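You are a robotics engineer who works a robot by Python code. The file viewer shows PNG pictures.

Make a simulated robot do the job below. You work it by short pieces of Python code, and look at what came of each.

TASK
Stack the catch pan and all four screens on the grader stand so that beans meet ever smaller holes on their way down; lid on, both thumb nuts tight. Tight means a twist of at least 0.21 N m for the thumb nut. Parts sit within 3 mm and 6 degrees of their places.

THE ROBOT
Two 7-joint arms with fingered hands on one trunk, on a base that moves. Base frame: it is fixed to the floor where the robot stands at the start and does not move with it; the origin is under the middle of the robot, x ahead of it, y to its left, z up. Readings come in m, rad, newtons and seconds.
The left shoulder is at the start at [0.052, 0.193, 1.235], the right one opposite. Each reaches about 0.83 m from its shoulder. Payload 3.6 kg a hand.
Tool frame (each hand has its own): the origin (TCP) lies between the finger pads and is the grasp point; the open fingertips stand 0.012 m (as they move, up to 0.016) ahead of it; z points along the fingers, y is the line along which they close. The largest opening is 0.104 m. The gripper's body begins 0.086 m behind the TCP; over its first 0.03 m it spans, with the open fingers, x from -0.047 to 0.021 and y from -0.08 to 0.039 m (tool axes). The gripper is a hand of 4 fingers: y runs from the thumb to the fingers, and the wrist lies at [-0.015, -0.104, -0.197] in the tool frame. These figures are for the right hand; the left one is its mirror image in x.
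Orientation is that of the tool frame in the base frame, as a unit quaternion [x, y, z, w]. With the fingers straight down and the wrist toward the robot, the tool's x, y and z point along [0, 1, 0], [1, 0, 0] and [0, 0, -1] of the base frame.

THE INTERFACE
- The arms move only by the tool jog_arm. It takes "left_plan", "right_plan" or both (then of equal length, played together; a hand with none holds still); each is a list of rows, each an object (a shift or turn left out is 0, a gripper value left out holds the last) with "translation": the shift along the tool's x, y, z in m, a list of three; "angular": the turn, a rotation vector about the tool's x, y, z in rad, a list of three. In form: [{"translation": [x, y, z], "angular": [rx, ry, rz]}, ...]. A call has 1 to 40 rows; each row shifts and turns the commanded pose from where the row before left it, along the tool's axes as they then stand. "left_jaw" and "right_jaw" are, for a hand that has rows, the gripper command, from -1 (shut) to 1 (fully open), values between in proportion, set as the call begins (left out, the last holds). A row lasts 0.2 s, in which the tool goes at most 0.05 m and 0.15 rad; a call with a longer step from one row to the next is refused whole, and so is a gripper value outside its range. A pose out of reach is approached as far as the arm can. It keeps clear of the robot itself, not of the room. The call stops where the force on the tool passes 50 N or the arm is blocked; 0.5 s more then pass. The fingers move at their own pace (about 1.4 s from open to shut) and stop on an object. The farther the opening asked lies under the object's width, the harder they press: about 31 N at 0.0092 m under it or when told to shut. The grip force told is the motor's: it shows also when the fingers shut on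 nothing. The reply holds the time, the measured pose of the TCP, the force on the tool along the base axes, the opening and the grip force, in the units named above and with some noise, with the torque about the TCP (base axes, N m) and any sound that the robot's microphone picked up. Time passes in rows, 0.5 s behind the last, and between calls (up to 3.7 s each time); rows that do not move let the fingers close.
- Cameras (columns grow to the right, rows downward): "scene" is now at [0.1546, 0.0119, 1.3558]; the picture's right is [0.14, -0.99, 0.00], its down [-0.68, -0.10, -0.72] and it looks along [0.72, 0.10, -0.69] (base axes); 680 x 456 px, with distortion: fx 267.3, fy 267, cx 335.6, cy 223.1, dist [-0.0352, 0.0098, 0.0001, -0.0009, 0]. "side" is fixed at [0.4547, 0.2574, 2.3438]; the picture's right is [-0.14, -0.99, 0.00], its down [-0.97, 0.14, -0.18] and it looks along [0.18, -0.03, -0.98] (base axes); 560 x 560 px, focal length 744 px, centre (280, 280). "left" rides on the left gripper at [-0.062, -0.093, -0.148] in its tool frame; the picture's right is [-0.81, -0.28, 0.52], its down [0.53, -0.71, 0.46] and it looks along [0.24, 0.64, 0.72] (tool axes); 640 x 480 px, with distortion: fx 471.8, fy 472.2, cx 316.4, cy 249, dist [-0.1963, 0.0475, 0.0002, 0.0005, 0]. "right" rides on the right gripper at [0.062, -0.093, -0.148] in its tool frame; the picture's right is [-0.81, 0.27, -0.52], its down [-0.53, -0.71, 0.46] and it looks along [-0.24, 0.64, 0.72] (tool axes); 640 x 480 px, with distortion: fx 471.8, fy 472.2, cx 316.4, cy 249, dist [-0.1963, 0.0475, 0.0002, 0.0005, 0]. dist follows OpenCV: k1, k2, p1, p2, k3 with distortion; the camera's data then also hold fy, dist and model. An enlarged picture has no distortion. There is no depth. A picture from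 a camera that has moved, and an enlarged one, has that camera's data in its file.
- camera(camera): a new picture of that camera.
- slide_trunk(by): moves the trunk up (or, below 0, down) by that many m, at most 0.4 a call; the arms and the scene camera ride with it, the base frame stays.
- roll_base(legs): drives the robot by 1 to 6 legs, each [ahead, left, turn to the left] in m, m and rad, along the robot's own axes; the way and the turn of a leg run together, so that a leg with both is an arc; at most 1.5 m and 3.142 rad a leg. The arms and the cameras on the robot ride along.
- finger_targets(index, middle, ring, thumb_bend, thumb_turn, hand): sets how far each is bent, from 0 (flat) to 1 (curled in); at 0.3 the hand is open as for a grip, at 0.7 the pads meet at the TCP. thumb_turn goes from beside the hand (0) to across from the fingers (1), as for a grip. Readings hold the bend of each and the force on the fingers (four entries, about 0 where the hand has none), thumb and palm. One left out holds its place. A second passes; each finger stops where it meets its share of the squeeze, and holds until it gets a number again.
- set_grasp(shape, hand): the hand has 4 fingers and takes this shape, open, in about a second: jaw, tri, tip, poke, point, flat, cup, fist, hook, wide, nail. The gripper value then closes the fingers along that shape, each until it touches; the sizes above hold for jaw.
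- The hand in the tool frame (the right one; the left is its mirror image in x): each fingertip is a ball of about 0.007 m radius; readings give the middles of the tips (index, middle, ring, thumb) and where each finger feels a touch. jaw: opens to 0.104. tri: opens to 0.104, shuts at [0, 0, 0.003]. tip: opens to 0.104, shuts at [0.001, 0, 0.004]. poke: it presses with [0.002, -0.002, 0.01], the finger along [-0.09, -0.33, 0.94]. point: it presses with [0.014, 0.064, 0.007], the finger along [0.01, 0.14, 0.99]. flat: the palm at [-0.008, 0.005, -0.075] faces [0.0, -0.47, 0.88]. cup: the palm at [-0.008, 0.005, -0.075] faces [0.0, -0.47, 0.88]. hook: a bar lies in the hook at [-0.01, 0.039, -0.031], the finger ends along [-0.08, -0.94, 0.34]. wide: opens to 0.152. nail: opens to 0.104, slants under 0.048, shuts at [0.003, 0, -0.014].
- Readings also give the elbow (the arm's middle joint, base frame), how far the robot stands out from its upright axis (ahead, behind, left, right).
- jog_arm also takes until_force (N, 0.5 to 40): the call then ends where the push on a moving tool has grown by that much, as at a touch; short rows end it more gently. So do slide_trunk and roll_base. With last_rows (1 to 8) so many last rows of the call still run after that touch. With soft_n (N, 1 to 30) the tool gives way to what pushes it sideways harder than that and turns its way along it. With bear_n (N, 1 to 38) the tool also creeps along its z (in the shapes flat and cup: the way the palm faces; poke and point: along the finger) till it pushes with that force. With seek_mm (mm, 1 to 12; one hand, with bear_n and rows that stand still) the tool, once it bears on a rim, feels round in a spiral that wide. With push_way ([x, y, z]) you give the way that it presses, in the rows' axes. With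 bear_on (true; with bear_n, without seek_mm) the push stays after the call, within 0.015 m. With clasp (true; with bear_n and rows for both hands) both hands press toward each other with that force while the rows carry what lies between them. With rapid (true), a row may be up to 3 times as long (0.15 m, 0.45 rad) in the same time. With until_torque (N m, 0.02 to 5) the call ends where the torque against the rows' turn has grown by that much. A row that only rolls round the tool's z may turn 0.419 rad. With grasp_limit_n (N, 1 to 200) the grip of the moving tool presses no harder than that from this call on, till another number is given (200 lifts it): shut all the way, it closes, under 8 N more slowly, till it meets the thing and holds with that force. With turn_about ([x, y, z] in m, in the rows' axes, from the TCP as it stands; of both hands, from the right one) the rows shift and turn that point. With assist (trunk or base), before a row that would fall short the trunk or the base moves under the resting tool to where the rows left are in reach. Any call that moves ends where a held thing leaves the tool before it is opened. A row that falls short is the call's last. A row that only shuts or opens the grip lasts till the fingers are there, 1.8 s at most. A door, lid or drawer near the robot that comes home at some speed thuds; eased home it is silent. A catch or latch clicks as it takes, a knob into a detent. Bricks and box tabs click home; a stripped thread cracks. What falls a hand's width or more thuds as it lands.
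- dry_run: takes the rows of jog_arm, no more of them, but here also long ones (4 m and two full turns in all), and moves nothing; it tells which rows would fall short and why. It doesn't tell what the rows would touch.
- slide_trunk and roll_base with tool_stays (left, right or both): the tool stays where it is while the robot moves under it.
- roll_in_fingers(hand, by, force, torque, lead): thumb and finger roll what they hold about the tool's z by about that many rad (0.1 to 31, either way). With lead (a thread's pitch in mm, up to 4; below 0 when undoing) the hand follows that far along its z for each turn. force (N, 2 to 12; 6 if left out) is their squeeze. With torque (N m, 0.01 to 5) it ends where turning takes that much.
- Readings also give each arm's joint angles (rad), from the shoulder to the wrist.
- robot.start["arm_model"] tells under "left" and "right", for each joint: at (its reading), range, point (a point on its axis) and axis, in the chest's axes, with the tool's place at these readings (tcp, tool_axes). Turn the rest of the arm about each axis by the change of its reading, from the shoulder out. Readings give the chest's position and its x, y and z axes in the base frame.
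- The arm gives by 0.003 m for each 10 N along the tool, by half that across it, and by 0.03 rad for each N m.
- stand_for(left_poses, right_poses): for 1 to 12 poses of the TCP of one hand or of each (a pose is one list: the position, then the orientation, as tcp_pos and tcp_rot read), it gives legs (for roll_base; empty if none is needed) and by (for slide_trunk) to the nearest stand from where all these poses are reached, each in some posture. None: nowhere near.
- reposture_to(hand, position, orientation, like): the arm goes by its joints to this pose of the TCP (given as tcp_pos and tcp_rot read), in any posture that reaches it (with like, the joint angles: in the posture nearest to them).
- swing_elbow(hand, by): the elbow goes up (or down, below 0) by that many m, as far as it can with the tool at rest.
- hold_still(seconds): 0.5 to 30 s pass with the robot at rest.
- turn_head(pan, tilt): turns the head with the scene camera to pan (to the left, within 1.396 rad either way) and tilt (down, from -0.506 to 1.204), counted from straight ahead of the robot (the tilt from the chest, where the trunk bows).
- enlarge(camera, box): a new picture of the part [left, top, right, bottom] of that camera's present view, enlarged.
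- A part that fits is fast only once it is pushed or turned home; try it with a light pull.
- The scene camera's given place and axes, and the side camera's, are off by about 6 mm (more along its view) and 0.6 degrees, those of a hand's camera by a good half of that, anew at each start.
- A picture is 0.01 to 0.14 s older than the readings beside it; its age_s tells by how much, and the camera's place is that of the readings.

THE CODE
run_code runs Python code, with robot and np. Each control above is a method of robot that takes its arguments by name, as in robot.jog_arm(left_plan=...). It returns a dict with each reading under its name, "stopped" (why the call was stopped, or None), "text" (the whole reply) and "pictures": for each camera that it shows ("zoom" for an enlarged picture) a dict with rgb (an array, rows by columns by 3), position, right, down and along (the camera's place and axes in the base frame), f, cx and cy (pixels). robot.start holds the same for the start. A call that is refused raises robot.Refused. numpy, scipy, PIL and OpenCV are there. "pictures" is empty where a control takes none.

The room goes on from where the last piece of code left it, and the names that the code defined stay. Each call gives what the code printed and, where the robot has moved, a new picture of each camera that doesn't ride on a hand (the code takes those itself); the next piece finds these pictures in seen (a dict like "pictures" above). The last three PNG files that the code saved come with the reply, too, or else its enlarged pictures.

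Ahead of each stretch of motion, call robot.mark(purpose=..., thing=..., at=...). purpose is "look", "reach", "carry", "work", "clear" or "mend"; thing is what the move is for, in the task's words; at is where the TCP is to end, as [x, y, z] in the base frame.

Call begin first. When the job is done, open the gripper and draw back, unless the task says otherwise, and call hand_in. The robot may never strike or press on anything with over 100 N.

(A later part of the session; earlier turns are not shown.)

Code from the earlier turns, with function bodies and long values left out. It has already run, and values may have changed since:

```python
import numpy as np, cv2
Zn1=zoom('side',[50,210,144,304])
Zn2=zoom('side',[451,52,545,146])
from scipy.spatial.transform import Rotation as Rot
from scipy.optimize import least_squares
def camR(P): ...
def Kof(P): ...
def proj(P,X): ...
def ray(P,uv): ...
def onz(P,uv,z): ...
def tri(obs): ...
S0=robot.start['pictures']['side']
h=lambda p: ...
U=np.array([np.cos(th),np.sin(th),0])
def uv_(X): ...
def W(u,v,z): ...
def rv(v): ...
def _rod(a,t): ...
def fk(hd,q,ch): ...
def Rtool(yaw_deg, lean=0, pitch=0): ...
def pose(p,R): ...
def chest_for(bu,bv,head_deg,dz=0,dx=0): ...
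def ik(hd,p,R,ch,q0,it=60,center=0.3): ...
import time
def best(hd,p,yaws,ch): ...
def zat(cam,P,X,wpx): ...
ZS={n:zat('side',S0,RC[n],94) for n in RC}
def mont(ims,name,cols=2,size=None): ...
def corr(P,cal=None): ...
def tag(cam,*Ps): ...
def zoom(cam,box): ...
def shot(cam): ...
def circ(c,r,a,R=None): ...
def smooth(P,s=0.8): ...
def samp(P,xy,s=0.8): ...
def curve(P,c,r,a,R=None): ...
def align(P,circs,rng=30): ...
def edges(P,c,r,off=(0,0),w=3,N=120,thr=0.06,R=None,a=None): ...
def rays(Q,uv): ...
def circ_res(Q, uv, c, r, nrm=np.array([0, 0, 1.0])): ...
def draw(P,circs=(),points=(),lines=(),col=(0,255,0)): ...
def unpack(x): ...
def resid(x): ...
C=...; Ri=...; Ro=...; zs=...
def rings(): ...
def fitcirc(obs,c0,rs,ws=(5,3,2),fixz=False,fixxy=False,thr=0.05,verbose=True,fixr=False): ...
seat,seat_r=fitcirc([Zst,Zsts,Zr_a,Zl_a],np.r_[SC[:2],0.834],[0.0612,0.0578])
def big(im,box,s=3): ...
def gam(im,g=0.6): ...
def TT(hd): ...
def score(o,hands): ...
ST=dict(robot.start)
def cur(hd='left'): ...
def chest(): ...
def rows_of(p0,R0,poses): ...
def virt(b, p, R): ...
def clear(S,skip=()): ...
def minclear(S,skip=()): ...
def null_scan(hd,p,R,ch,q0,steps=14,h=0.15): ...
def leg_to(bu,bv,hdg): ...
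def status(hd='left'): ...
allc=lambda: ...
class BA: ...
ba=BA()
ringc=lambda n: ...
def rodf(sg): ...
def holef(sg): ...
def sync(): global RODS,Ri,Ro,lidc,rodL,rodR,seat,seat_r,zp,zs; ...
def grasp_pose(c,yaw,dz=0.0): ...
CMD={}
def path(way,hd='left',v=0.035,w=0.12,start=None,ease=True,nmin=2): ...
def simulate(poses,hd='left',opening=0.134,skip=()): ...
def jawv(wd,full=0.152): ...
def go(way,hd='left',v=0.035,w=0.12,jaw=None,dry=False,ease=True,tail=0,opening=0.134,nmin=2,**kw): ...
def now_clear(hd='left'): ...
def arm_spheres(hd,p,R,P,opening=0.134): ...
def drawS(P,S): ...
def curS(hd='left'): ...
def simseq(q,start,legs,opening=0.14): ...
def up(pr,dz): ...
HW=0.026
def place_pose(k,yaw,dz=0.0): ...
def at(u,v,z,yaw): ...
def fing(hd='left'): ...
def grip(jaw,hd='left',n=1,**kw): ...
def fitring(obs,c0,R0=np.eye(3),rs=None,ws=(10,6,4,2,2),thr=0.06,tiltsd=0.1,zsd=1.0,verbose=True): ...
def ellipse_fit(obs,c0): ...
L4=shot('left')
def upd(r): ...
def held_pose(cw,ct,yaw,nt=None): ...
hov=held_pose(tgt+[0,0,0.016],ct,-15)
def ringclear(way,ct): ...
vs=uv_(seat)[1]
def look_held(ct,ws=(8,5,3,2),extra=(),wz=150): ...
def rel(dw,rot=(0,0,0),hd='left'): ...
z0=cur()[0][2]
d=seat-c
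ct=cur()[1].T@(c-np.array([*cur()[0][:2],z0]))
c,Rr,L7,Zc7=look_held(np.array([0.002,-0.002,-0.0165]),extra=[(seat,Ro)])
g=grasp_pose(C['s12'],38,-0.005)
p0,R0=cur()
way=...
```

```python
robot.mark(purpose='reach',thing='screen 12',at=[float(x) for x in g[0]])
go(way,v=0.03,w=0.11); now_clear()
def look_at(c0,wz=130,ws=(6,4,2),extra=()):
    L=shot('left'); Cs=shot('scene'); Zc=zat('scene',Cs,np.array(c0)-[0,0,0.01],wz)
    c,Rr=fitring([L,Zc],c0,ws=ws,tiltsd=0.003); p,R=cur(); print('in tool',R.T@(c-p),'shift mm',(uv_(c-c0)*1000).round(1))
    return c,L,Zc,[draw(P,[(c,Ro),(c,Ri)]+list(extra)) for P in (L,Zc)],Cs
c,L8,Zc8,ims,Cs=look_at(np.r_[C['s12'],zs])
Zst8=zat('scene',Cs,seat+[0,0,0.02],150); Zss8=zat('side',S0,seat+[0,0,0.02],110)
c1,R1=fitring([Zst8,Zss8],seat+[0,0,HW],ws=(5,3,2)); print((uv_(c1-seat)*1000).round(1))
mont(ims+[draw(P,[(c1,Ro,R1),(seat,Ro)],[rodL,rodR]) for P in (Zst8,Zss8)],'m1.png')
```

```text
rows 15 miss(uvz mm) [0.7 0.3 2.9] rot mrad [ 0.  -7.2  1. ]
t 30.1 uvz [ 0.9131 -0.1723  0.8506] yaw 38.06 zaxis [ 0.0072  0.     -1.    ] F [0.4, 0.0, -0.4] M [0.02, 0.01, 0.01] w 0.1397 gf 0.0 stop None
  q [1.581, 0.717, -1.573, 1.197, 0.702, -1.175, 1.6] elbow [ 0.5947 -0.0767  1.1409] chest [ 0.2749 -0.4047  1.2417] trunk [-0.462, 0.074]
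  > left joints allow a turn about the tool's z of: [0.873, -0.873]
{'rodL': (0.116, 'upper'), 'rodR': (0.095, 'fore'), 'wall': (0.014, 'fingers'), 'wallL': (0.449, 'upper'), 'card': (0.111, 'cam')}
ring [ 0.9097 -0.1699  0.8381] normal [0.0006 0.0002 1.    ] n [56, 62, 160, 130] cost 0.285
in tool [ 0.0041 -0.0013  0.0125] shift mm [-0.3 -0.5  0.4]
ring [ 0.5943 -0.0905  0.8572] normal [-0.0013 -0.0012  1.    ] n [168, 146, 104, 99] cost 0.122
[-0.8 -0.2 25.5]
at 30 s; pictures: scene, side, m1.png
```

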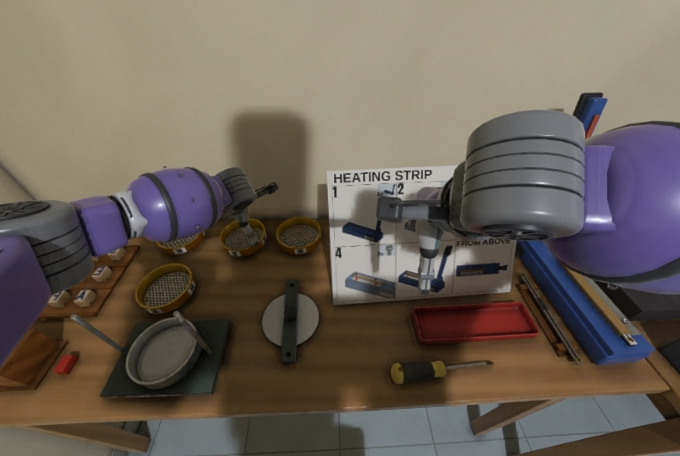

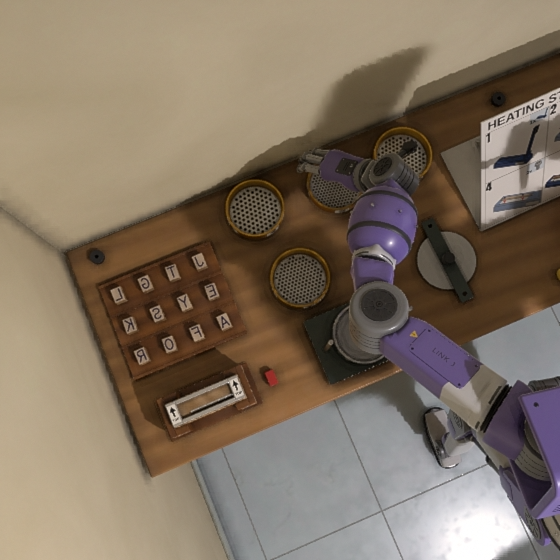

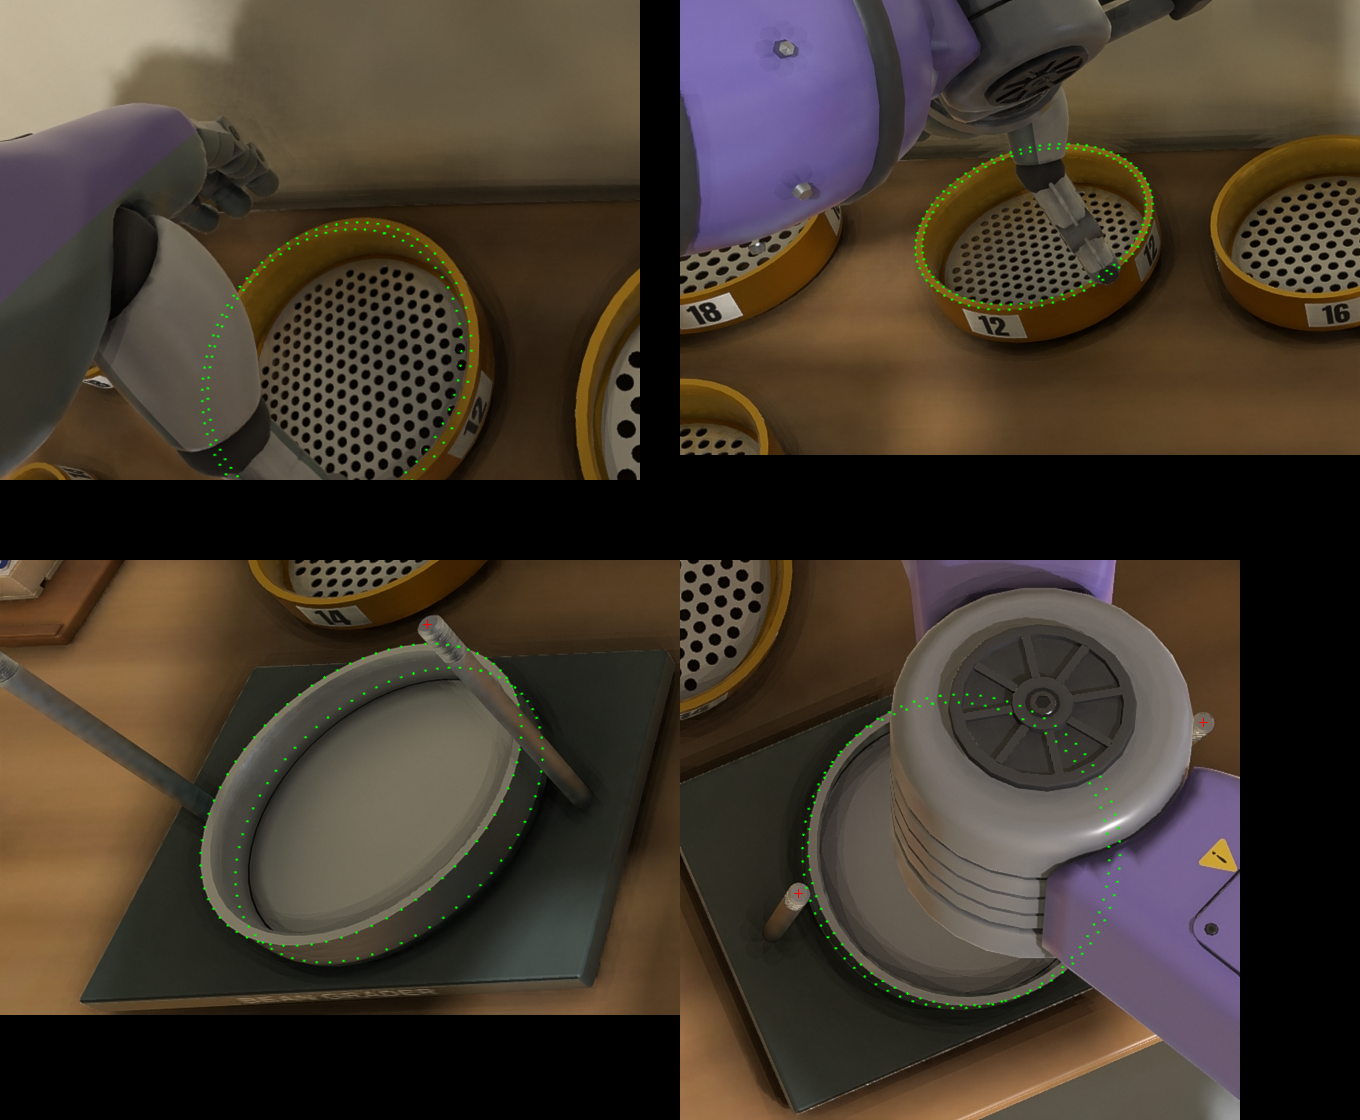

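```python
print(ba.circle(L8,ringc('s12'),['Ro','Ri'],rng=15),ba.circle(Zc8,ringc('s12'),['Ro','Ri'],rng=8))
ba.add('pan2',[0,0]); ba.v['pan2']=W(0.7517,-0.1946,0)[:2]
ba.circle(L4,ringc('pan2'),['Ro','Ri'],rng=6)
ba.add('pan3',c1)
for P in (Zst8,Zss8,L7): print(ba.circle(P,lambda v:v['pan3'],['Ro','Ri'],rng=6))
ba.solve(its=8); sync(); print(uv_(ba.v['pan3']),uv_(np.r_[ba.v['pan2'],0]),ba.sd['zr'],ba.sd['left'])
for key,gk in ba.groups.items(): print(key[0],ba.v[gk])
mont([draw(P,allc()) for P in (L8,Zc8)],'m1.png')
```

```text
[ 7. -5.] [ 0. -1.]
[1. 0.]
[-1.  1.]
[ 0. -4.]
cost 468.9432340365598 last step 2.574255414364142e-05
cost 434.42017513815824 last step 4.117812943299066e-06
side [ 0.0033 -0.0042  0.0005  0.0012  0.0021  0.0036]
scene [ 0.0016 -0.001  -0.0116 -0.0008  0.0042 -0.0119]
left [-0.0004  0.0016  0.008  -0.0023 -0.0058  0.0007]
right [ 0.0014 -0.0023 -0.001  -0.0019  0.0007 -0.0057]
s18 [0.9263 0.0106 0.837 ] [0.0005 0.0006]
s12 [ 0.9123 -0.1697  0.837 ] [0.0005 0.0006]
s16 [ 0.9125 -0.3247  0.837 ] [0.0006 0.0006]
s14 [ 0.7528 -0.0189  0.837 ] [0.0005 0.0005]
pan [ 0.7564 -0.1635  0.837 ] [0.0005 0.0005]
seat [ 0.5971 -0.0902  0.831 ] [0.0005 0.0005 0.0019] lid [ 0.6712 -0.3197  0.8129] 0.061497414123024924 0.05803960770550629 rods [array([ 0.5969, -0.0103,  0.9846]), array([ 0.5972, -0.1702,  0.9846])] 90.10067440448354 bar 2.0206230313796767 0.8186729013402756
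[ 0.5961 -0.0903  0.857 ] [ 0.7535 -0.1947  0.    ] [0.0019] [0.0011 0.001  0.0014 0.0009 0.0009 0.001 ]
side [ 0. -0.  0.  0.  0.  0.]
scene [-0.0002 -0.     -0.0001 -0.     -0.0001 -0.0001]
right [ 0.     -0.0001 -0.     -0.0001  0.     -0.0002]
left [ 0.0004 -0.0002  0.0003 -0.0012 -0.0007 -0.001 ]
scene [ 0.0002 -0.     -0.0001 -0.0001  0.0003  0.    ]
left [ 0.0001 -0.0007  0.0001 -0.0008 -0.      0.0009]
left [-0.0002  0.0003 -0.      0.0014  0.0003  0.0002]
left [-0.0002  0.0003  0.0004  0.0003 -0.     -0.    ]
scene [-0.     -0.      0.      0.0001 -0.0001 -0.0001]
left [-0.0002 -0.0002 -0.0003 -0.0003  0.0003 -0.    ]
left [ 0.0002  0.0006 -0.0002  0.0004 -0.0001  0.    ]
at 30 s; pictures: m1.png
```

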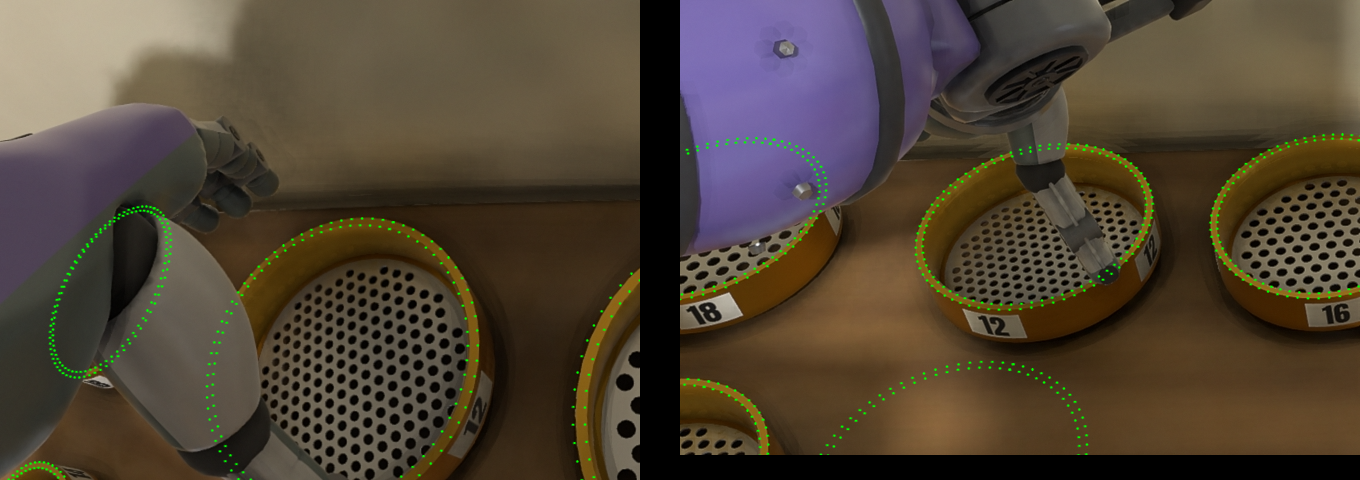

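```python
def descend_grip(g,hd='left',f=15,v=0.005,guard=4):
    CMD[hd]=None; p0,R0=cur(hd)
    r=go([(np.r_[g[0][:2],p0[2]-0.008],g[1]),g],hd=hd,v=v,ease=False,until_force=guard)
    if r['stopped']: fing(hd); return False
    grip(-1,hd=hd,grasp_limit_n=f); return True
def touch_center():
    T=np.array([t for t in ST['left_touch'] if t is not None])[:,:2]
    s=least_squares(lambda x:np.linalg.norm(T-x,axis=1)-(Ro-0.0006),[0.003,0]); return s.x
g=grasp_pose(C['s12'],38,-0.004)
ok=descend_grip(g)
if ok:
    print('touch centre',touch_center())
    c,Rr,L9,Zc9=look_held(np.r_[touch_center(),-0.017],ws=(5,3,2),wz=130)
```

```text
rows 7 miss(uvz mm) [ 1.8 -0.3 -2. ] rot mrad [-1.7  1.1  4.8]
t 31.8 uvz [ 0.9165 -0.1731  0.818 ] yaw 38.28 zaxis [-0.0011 -0.0017 -1.    ] F [0.4, -1.4, -0.6] M [0.02, 0.02, 0.0] w 0.1397 gf 0.0 stop None
  q [1.529, 0.658, -1.569, 1.079, 0.688, -1.107, 1.588] elbow [ 0.5954 -0.0931  1.1249] chest [ 0.2751 -0.4047  1.2416] trunk [-0.462, 0.074]
  > left joints allow a turn about the tool's z of: [0.873, -0.698]
t 33.5 uvz [ 0.9157 -0.1739  0.8194] yaw 38.02 zaxis [-0.0028 -0.0006 -1.    ] F [-0.1, 0.1, 2.5] M [-0.16, 0.09, -0.09] w 0.1172 gf 14.9 stop None
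  q [1.531, 0.661, -1.567, 1.086, 0.689, -1.107, 1.587] elbow [ 0.5942 -0.0928  1.1256] chest [ 0.2747 -0.4048  1.2417] trunk [-0.462, 0.074]
{'left_bend': [0.29, 0.28, 0.3, 0.01, 0.97], 'left_finger forces': [8.7, 6.0, 2.6, 0.0, 17.2, 0.0], 'left_fingertips': [[-0.0068, 0.0638, -0.0013], [0.0105, 0.0632, 0.0017], [0.0282, 0.0599, 0.0], [-0.0008, -0.0698, -0.0034]], 'left_touch': [[-0.0065, 0.0585, -0.0134], [0.0111, 0.0585, 0.002], [0.0271, 0.0559, -0.0003], [-0.0003, -0.0642, -0.0122]]}
  > left joints allow a turn about the tool's z of: [0.873, -0.698]
touch centre [ 0.0056 -0.002 ]
ring [ 0.9104 -0.1711  0.8373] normal [0.0002 0.0022 1.    ] n [97, 89, 157, 138] cost 0.326
in tool [ 0.0055 -0.0025 -0.0179] n tool [ 0.0029 -0.001  -1.    ]  off seat mm [313.3 -80.9   6.3]
at 34 s; pictures: scene, side, m1.png
```

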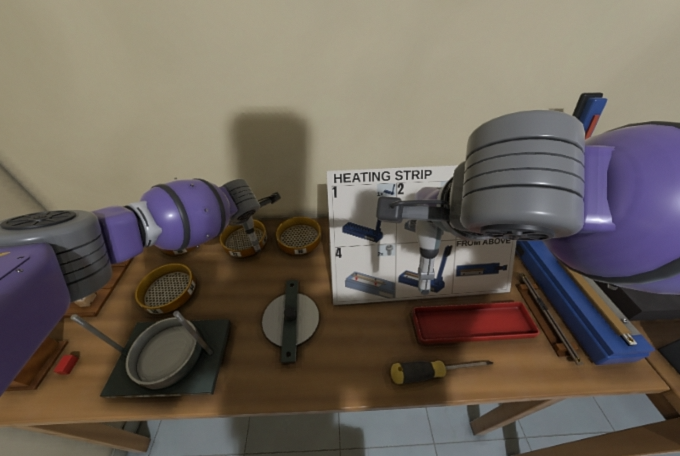

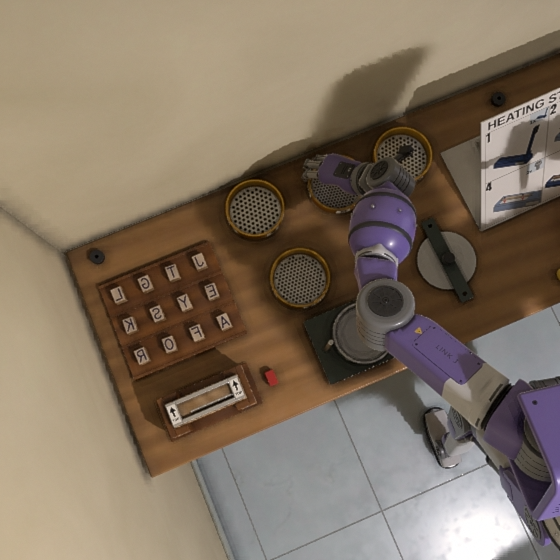

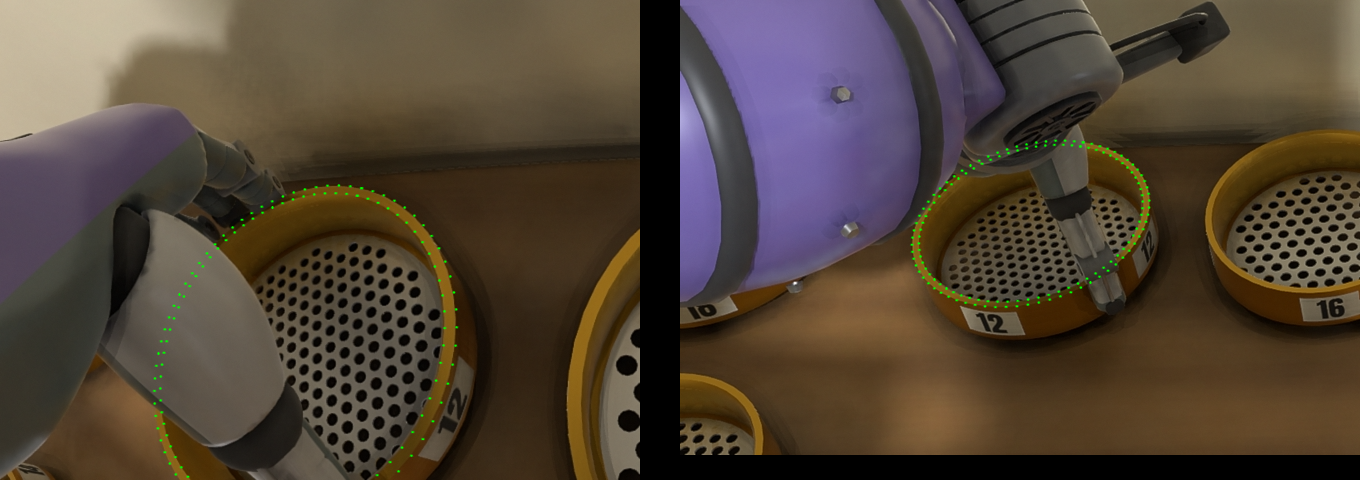

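```python
HW=0.026; vs=uv_(seat)[1]; us=uv_(seat)[0]
TOP=ba.v['pan3'].copy()
def aim(): 
    t=TOP+[0,0,HW]; t[:2]=0.5*(TOP[:2]+seat[:2]); return t
p0,R0=cur(); CMD['left']=None; ct=R0.T@(c-p0)
hov=held_pose(aim()+[0,0,0.015],ct,-15); zc=TOP[2]+0.062
way=[(p0+[0,0,0.03]-0.004*U,Rtool(38)),held_pose(W(.86,-.15,zc-0.012),ct,30),held_pose(W(.73,vs-0.004,zc),ct,-5),held_pose(W(.635,vs,zc-0.004),ct,-15),hov]
ringclear(way,ct); go(way,v=0.025,w=0.1,dry=True,opening=0.12)
robot.mark(purpose='carry',thing='screen 12',at=[float(x) for x in hov[0]-[0,0,0.015]])
go(way,v=0.025,w=0.1); now_clear(); fing(); print('touch centre',touch_center())
c,Rr,L,Zc=look_held(ct,extra=[(TOP,Ro)],ws=(5,3,2)); print('to aim',(uv_(aim()-c)*1000).round(1))
```

```text
ring-rod clearance 0.0144
18 rows; every row is in reach
sim: err 0.0000 margin 0.16 clear (0.018544381270854345, 'wall', 'fingers', array([ 0.9153, -0.1739,  0.8285])) elbow end [0.3238 0.0947 1.2511]
rows 18 miss(uvz mm) [-2.5  0.9 -0.5] rot mrad [-1.   1.7  2.8]
t 37.6 uvz [ 0.5951 -0.0954  0.8796] yaw -14.84 zaxis [-0.0017 -0.001  -1.    ] F [0.7, 0.5, -2.0] M [-0.01, 0.0, -0.03] w 0.1165 gf 15.0 stop None
  q [1.494, 1.852, -1.887, 2.36, 0.358, -0.51, 1.107] elbow [0.3207 0.0948 1.255 ] chest [ 0.2754 -0.4048  1.2408] trunk [-0.462, 0.074]
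  > left joints allow a turn about the tool's z of: [0.349, -1.92]
{'rodL': (0.033, 'palm'), 'rodR': (0.044, 'palm'), 'wall': (0.323, 'fingers'), 'wallL': (0.276, 'upper'), 'card': (0.288, 'fingers')}
{'left_bend': [0.29, 0.28, 0.3, 0.0, 0.96], 'left_finger forces': [10.0, 7.3, 3.3, 0.0, 19.6, 0.0], 'left_fingertips': [[-0.0057, 0.0628, -0.0002], [0.0108, 0.0615, 0.003], [0.0269, 0.0589, 0.0011], [-0.001, -0.0716, -0.0039]], 'left_touch': [[-0.0067, 0.0565, -0.0116], [0.0117, 0.0581, 0.0032], [0.0253, 0.0534, 0.0002], [-0.0006, -0.0645, -0.0121]]}
touch centre [ 0.004  -0.0033]
ring [ 0.5947 -0.0891  0.8959] normal [0.0335 0.0256 0.9991] n [82, 79, 96, 58] cost 0.373
in tool [ 0.0059 -0.002  -0.0163] n tool [ 0.0319  0.0245 -0.9992]  off seat mm [-2.3  1.1 64.9]
to aim [  1.9  -1.1 -12.9]
at 38 s; pictures: scene, side, m1.png
```

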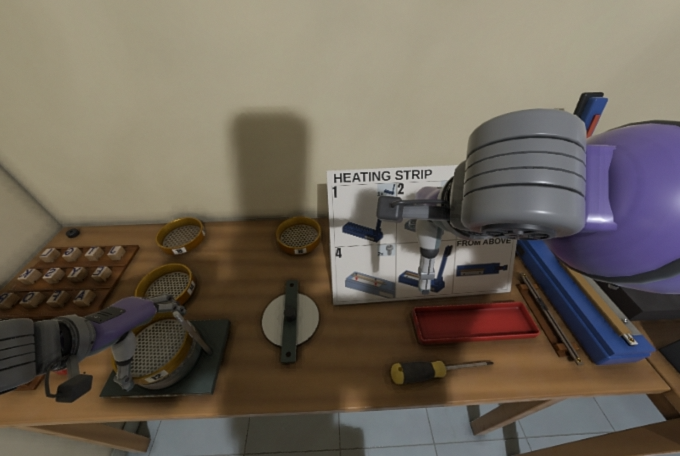

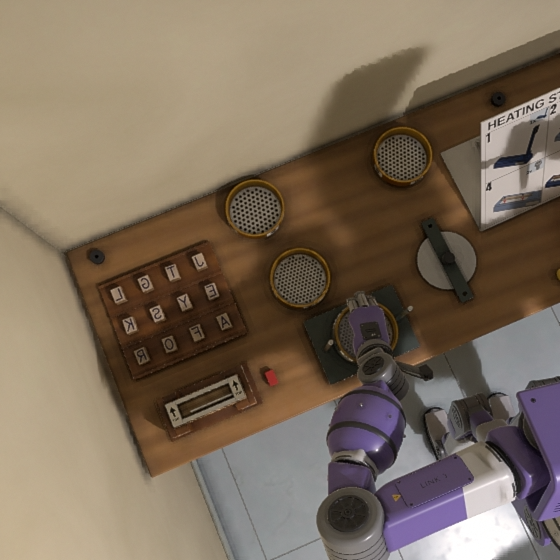

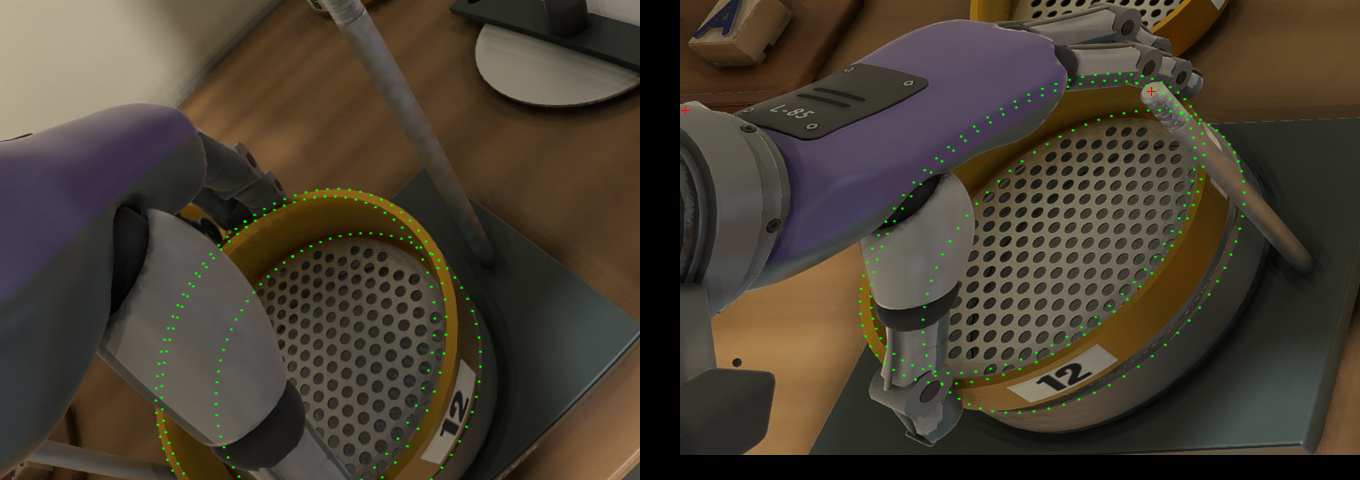

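```python
def rim_score(obs,x):
    a=np.linspace(0,2*np.pi,150,endpoint=False); R=rv([x[3],x[4],0]); s=0
    for P in obs:
        H,Wd=P['rgb'].shape[:2]
        for r in (Ro,Ri):
            p,n=curve(P,x[:3],r,a,R); ok=(p[:,0]>2)&(p[:,1]>2)&(p[:,0]<Wd-3)&(p[:,1]<H-3)
            gr=np.linalg.norm(samp(P,p+0.8*n)-samp(P,p-0.8*n),axis=-1)
            s+=(np.minimum(gr,0.15)*ok).sum()
    return s
def robust_ring(obs,c0,n=14,sd=(0.002,0.002,0.002,0.02,0.02),**kw):
    rng=np.random.default_rng(0); out=[]
    for k in range(n):
        d=rng.normal(size=5)*sd*(k>0)
        try: c,R=fitring(obs,c0+d[:3],rv([d[3],d[4],0]),ws=(5,3,2,1.5),verbose=False,**kw)
        except Exception as e: continue
        out.append((rim_score(obs,np.r_[c,Rot.from_matrix(R).as_rotvec()[:2]]),c,R))
    out.sort(key=lambda o:-o[0])
    for s,c,R in out[:3]: print('score %.1f'%s,uv_(c),uv_(R[:,2]))
    return out[0][1:]
def look_held(ct,extra=(),wz=150,side=True):
    p,R=cur(); L=shot('left'); Cs=shot('scene'); c0=p+R@ct; obs=[L,zat('scene',Cs,c0-[0,0,0.015],wz)]
    if side: obs.append(zat('side',S0,c0,94))
    c,Rr=robust_ring(obs,c0); print('in tool',R.T@(c-p),' off seat mm',(uv_(c-seat)*1000).round(1))
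    mont([draw(P,[(c,Ro,Rr),(c,Ri,Rr)]+list(extra),[rodL,rodR]) for P in obs],'m1.png')
    return c,Rr,obs
t=time.time(); c,Rr,obs=look_held(np.r_[touch_center(),-0.017]); print('to aim',(uv_(aim()-c)*1000).round(1),time.time()-t)
```

```text
score 87.0 [ 0.593  -0.0907  0.8959] [ 0.0064 -0.0049  1.    ]
score 87.0 [ 0.593  -0.0907  0.8959] [ 0.0065 -0.0049  1.    ]
score 87.0 [ 0.593  -0.0907  0.8959] [ 0.0064 -0.0048  1.    ]
in tool [ 0.004  -0.0032 -0.0163]  off seat mm [-4.  -0.4 64.9]
to aim [  3.6   0.4 -12.9] 13.543647766113281
at 38 s; pictures: m1.png
```

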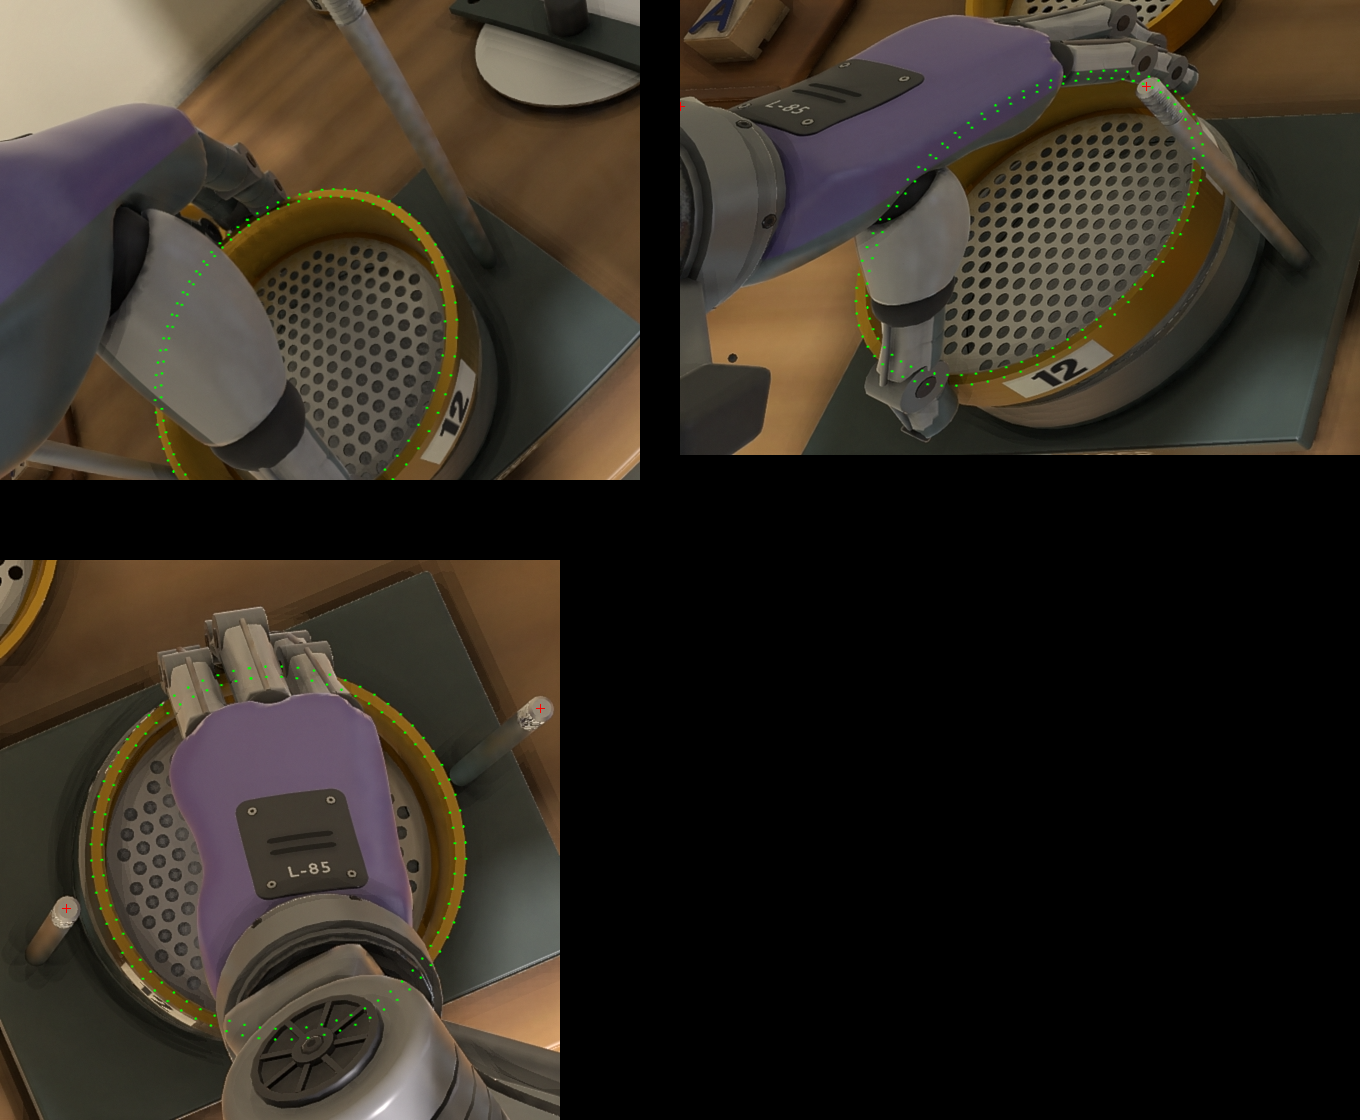

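```python
def set_down(c,extra=0.005,f=5):
    d=aim()-c; z0=cur()[0][2]
    way=[rel([d[0],d[1],-0.003]),rel([d[0],d[1],d[2]-extra])]
    r=go(way,v=0.003,ease=False,until_force=f); print('sank %.1f of %.1f'%((z0-cur()[0][2])*1000,-d[2]*1000)); fing()
    return z0-cur()[0][2]+d[2]
e=set_down(c)
c,Rr,obs=look_held(np.r_[touch_center(),-0.017]); print('to aim',(uv_(aim()-c)*1000).round(1))
```

```text
rows 7 miss(uvz mm) [-1.   1.   5.7] rot mrad [0.7 2.7 2.8]
t 39.5 uvz [ 0.6001 -0.0948  0.8679] yaw -14.84 zaxis [-0.0027  0.0007 -1.    ] F [0.0, -1.9, -1.4] M [0.04, -0.01, -0.01] w 0.117 gf 15.1 stop stopped in row 7 (left hand): the force on the tool changed by as much as was asked; the commanded pose now lies on the row's line, as far along as the tool got
  q [1.501, 1.815, -1.915, 2.321, 0.314, -0.499, 1.147] elbow [0.3324 0.0943 1.2459] chest [ 0.2752 -0.4049  1.2408] trunk [-0.461, 0.075]
  > left joints allow a turn about the tool's z of: [0.175, -1.92]
  > stopped in row 7 (left hand): the force on the tool changed by as much as was asked; the commanded pose now lies on the row's line, as far along as the tool got
sank 11.7 of 12.9
{'left_bend': [0.29, 0.28, 0.3, 0.0, 0.96], 'left_finger forces': [9.7, 7.2, 3.5, 0.0, 20.2, 0.0], 'left_fingertips': [[-0.0057, 0.0628, -0.0002], [0.0104, 0.0617, 0.0013], [0.0269, 0.0589, 0.0011], [-0.001, -0.0716, -0.0039]], 'left_touch': [[-0.0069, 0.0572, -0.0112], [0.0105, 0.0584, 0.0017], [0.026, 0.0542, -0.0003], [0.0001, -0.0637, -0.0122]]}
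score 85.3 [ 0.5981 -0.0892  0.8857] [-0.0138 -0.0301  0.9995]
score 85.0 [ 0.5981 -0.0892  0.8855] [-0.0048 -0.0305  0.9995]
score 81.9 [ 0.5981 -0.0893  0.8849] [ 0.0109 -0.025   0.9996]
in tool [ 0.005  -0.0035 -0.0178]  off seat mm [ 1.   1.1 54.7]
to aim [-1.5 -1.1 -2.7]
at 40 s; pictures: scene, side, m1.png
```

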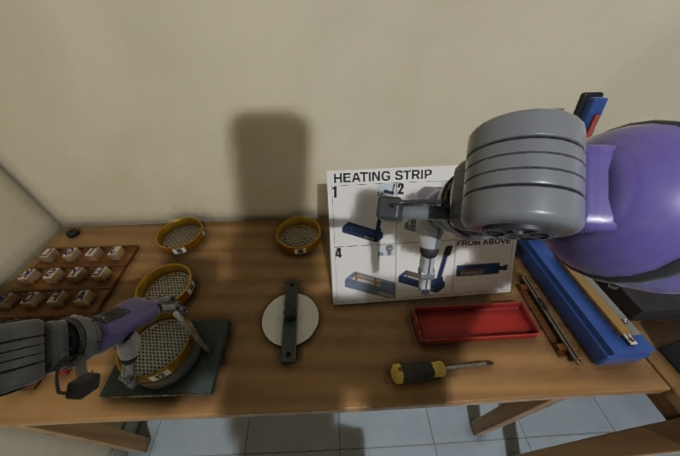

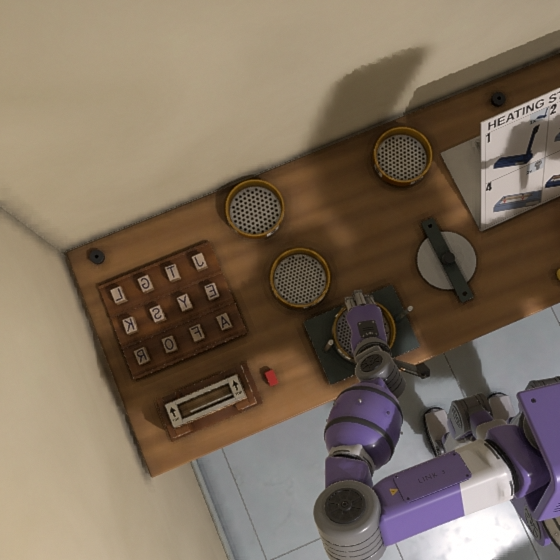

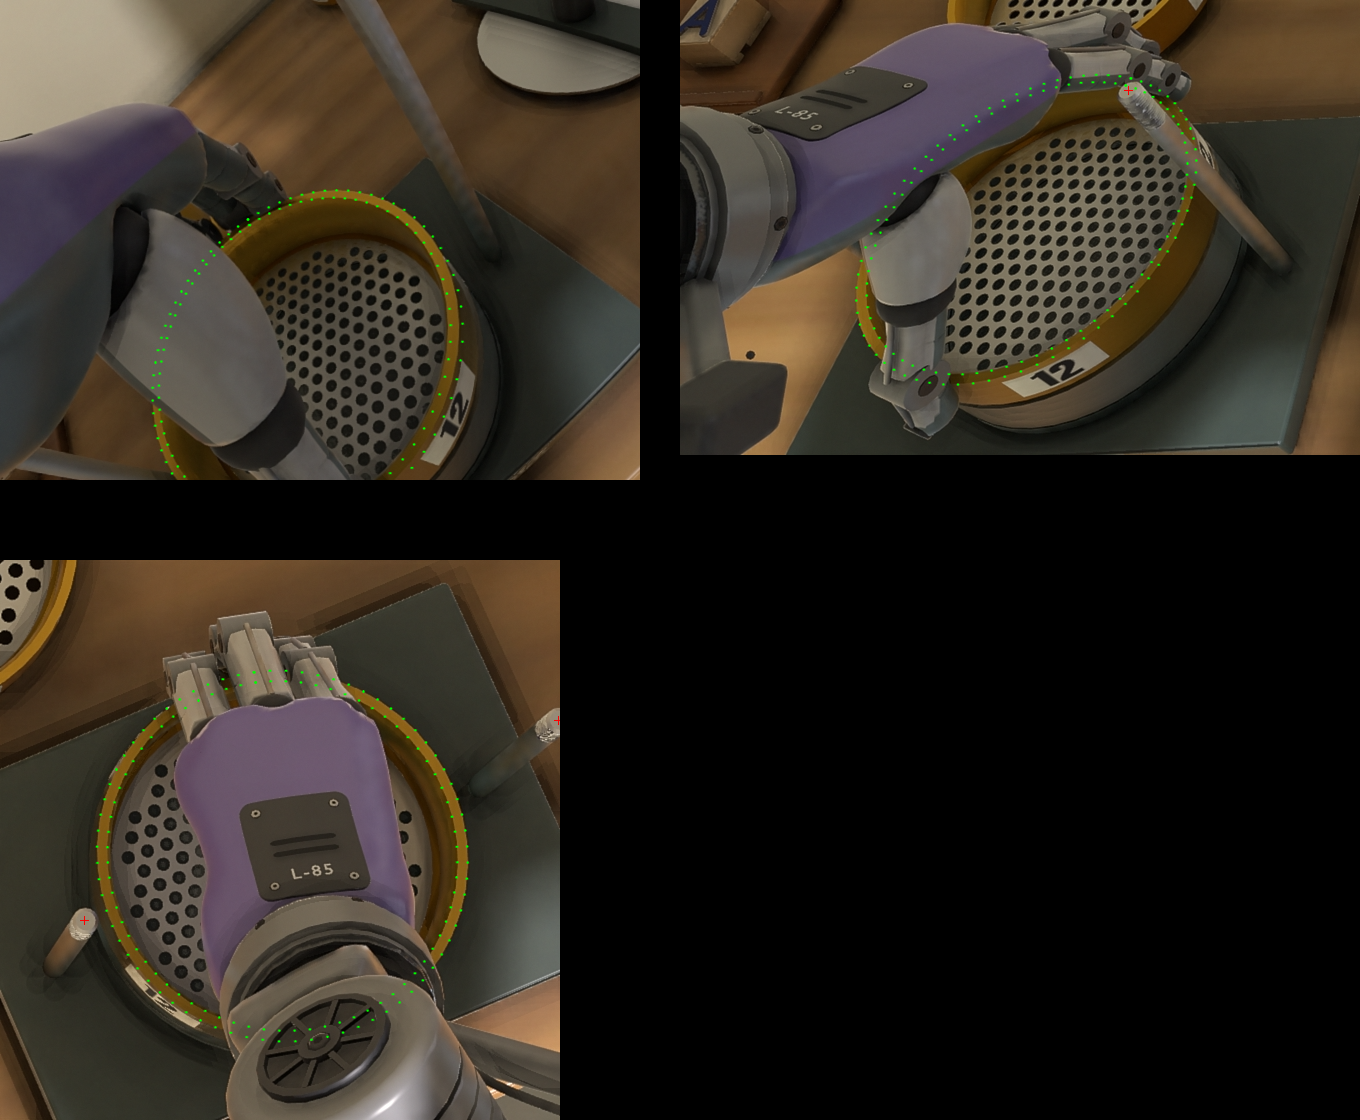

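```python
robot.mark(purpose='clear',thing='screen 12',at=[float(x) for x in cur()[0]+[0,0,0.04]])
r=grip(jawv(0.139)); CMD['left']=None; p0,R0=cur()
for yaw in (-35,-45,-55,-65):
    g=grasp_pose(C['s14'],yaw,-0.004)
    way=[(p0+[0,0,0.035],Rtool(-15)),at(.66,vs-0.003,.915,-17),at(.725,-.06,.90,(yaw-15)/2),up(g,0.05),up(g,0.028)]
    print(yaw); simulate(path(way+[g])[0],opening=0.139)
```

```text
t 40.8 uvz [ 0.6009 -0.0936  0.8679] yaw -14.84 zaxis [-0.0027  0.0007 -1.    ] F [0.0, 0.1, -0.2] M [-0.01, 0.0, -0.01] w 0.1397 gf 0.0 stop None
  q [1.499, 1.813, -1.913, 2.316, 0.318, -0.496, 1.145] elbow [0.3336 0.0946 1.2455] chest [ 0.2754 -0.4048  1.2408] trunk [-0.461, 0.075]
{'left_bend': [0.2, 0.2, 0.19, 0.0, 1.0], 'left_finger forces': [0.0, 0.1, 0.0, 0.0, 0.0, 0.0], 'left_fingertips': [[-0.0059, 0.0762, -0.0094], [0.0117, 0.0763, -0.0076], [0.0268, 0.0749, -0.0103], [-0.0001, -0.0777, -0.0092]]}
  > left joints allow a turn about the tool's z of: [0.175, -1.92]
-35
sim: err 0.0000 margin 0.13 clear (0.011216011161098115, 'rodL', 'cam', array([ 0.7505, -0.0222,  0.82  ])) elbow end [0.4381 0.0705 1.1843]
-45
sim: err 0.0000 margin 0.13 clear (0.01475499436484708, 'rodL', 'cam', array([ 0.75  , -0.0217,  0.8313])) elbow end [0.4458 0.0662 1.1776]
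-55
sim: err 0.0000 margin 0.13 clear (0.028757826037744575, 'rodL', 'cam', array([ 0.7495, -0.0212,  0.8316])) elbow end [0.4562 0.0599 1.1697]
-65
sim: err 0.0000 margin 0.13 clear (0.029622616404648947, 'rodL', 'palm', array([ 0.6009, -0.0936,  0.8822])) elbow end [0.4691 0.0513 1.161 ]
at 41 s; pictures: scene, side
```

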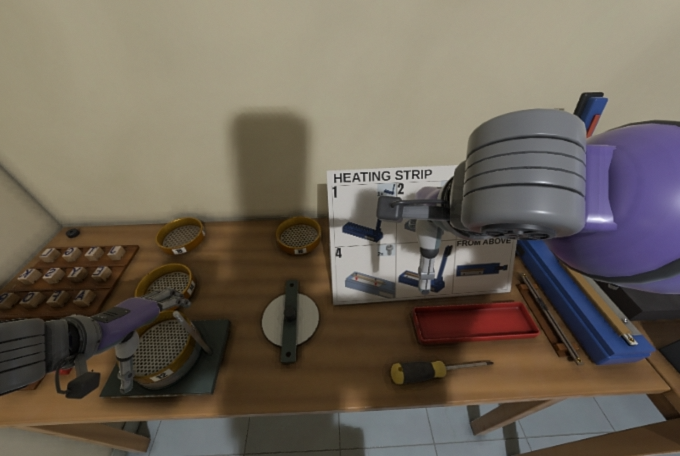

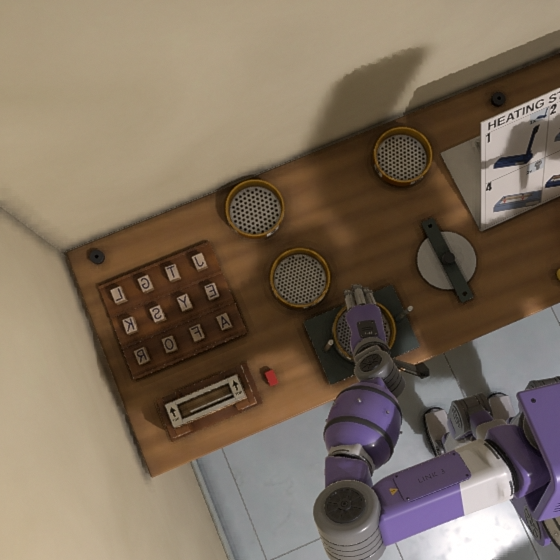

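```python
g=grasp_pose(C['s14'],-55,-0.004)
way=[(p0+[0,0,0.035],Rtool(-15)),at(.66,vs-0.003,.915,-17),at(.725,-.06,.90,-35),up(g,0.05),up(g,0.028)]
robot.mark(purpose='reach',thing='screen 14',at=[float(x) for x in g[0]])
go(way,v=0.028,w=0.11); now_clear()
def check(c0):
    global TOP
    L=shot('left'); Cs=shot('scene'); obs=[L,zat('scene',Cs,np.array(c0)-[0,0,0.01],130),zat('side',S0,c0,94)]
    c,Rr=robust_ring(obs,c0,n=6,sd=(0.002,0.002,0.001,0,0),tiltsd=0.002); print('next ring shift mm',(uv_(c-c0)*1000).round(1))
    t0=aim(); ob2=[zat('scene',Cs,t0-[0,0,0.02],160),zat('side',S0,t0,110)]
    c1,R1=robust_ring(ob2,t0,n=6,sd=(0.001,0.001,0.001,0.01,0.01)); print('top off seat mm',(uv_(c1-seat)*1000).round(1),'pitch',c1[2]-TOP[2])
    mont([draw(P,[(c,Ro),(c,Ri)]) for P in obs[:2]]+[draw(P,[(c1,Ro,R1),(c1,Ri,R1)],[rodL,rodR]) for P in ob2],'m1.png')
    return c,c1,R1
c,c1,R1=check(np.r_[C['s14'],zs])
```

```text
rows 13 miss(uvz mm) [ 1.5 -1.3 -2.2] rot mrad [ 0.3 -2.   1. ]
t 43.8 uvz [ 0.751  -0.0224  0.8458] yaw -54.95 zaxis [ 0.002   0.0003 -1.    ] F [0.6, -0.2, 0.2] M [-0.01, 0.01, 0.0] w 0.1395 gf 0.1 stop None
  q [1.227, 1.379, -1.335, 1.316, 2.286, -0.764, -1.323] elbow [0.4493 0.0662 1.1829] chest [ 0.2755 -0.4048  1.2408] trunk [-0.461, 0.075]
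  > left joints allow a turn about the tool's z of: [1.92, -0.349]
{'rodL': (0.031, 'cam'), 'rodR': (0.17, 'cam'), 'wall': (0.172, 'fingers'), 'wallL': (0.275, 'fore'), 'card': (0.313, 'fingers')}
score 93.6 [ 0.7535 -0.0182  0.8362] [-0.0005 -0.0007  1.    ]
score 93.6 [ 0.7535 -0.0182  0.8362] [-0.0005 -0.0007  1.    ]
score 93.6 [ 0.7535 -0.0182  0.8362] [-0.0006 -0.0007  1.    ]
next ring shift mm [ 0.7  0.6 -0.8]
score 83.8 [ 0.5983 -0.0898  0.883 ] [ 0.0034 -0.001   1.    ]
score 83.8 [ 0.5983 -0.0898  0.883 ] [ 0.0033 -0.001   1.    ]
score 83.8 [ 0.5983 -0.0898  0.883 ] [ 0.0032 -0.0012  1.    ]
top off seat mm [ 1.3  0.4 52. ] pitch 0.026059699278148774
at 44 s; pictures: scene, side, m1.png
```

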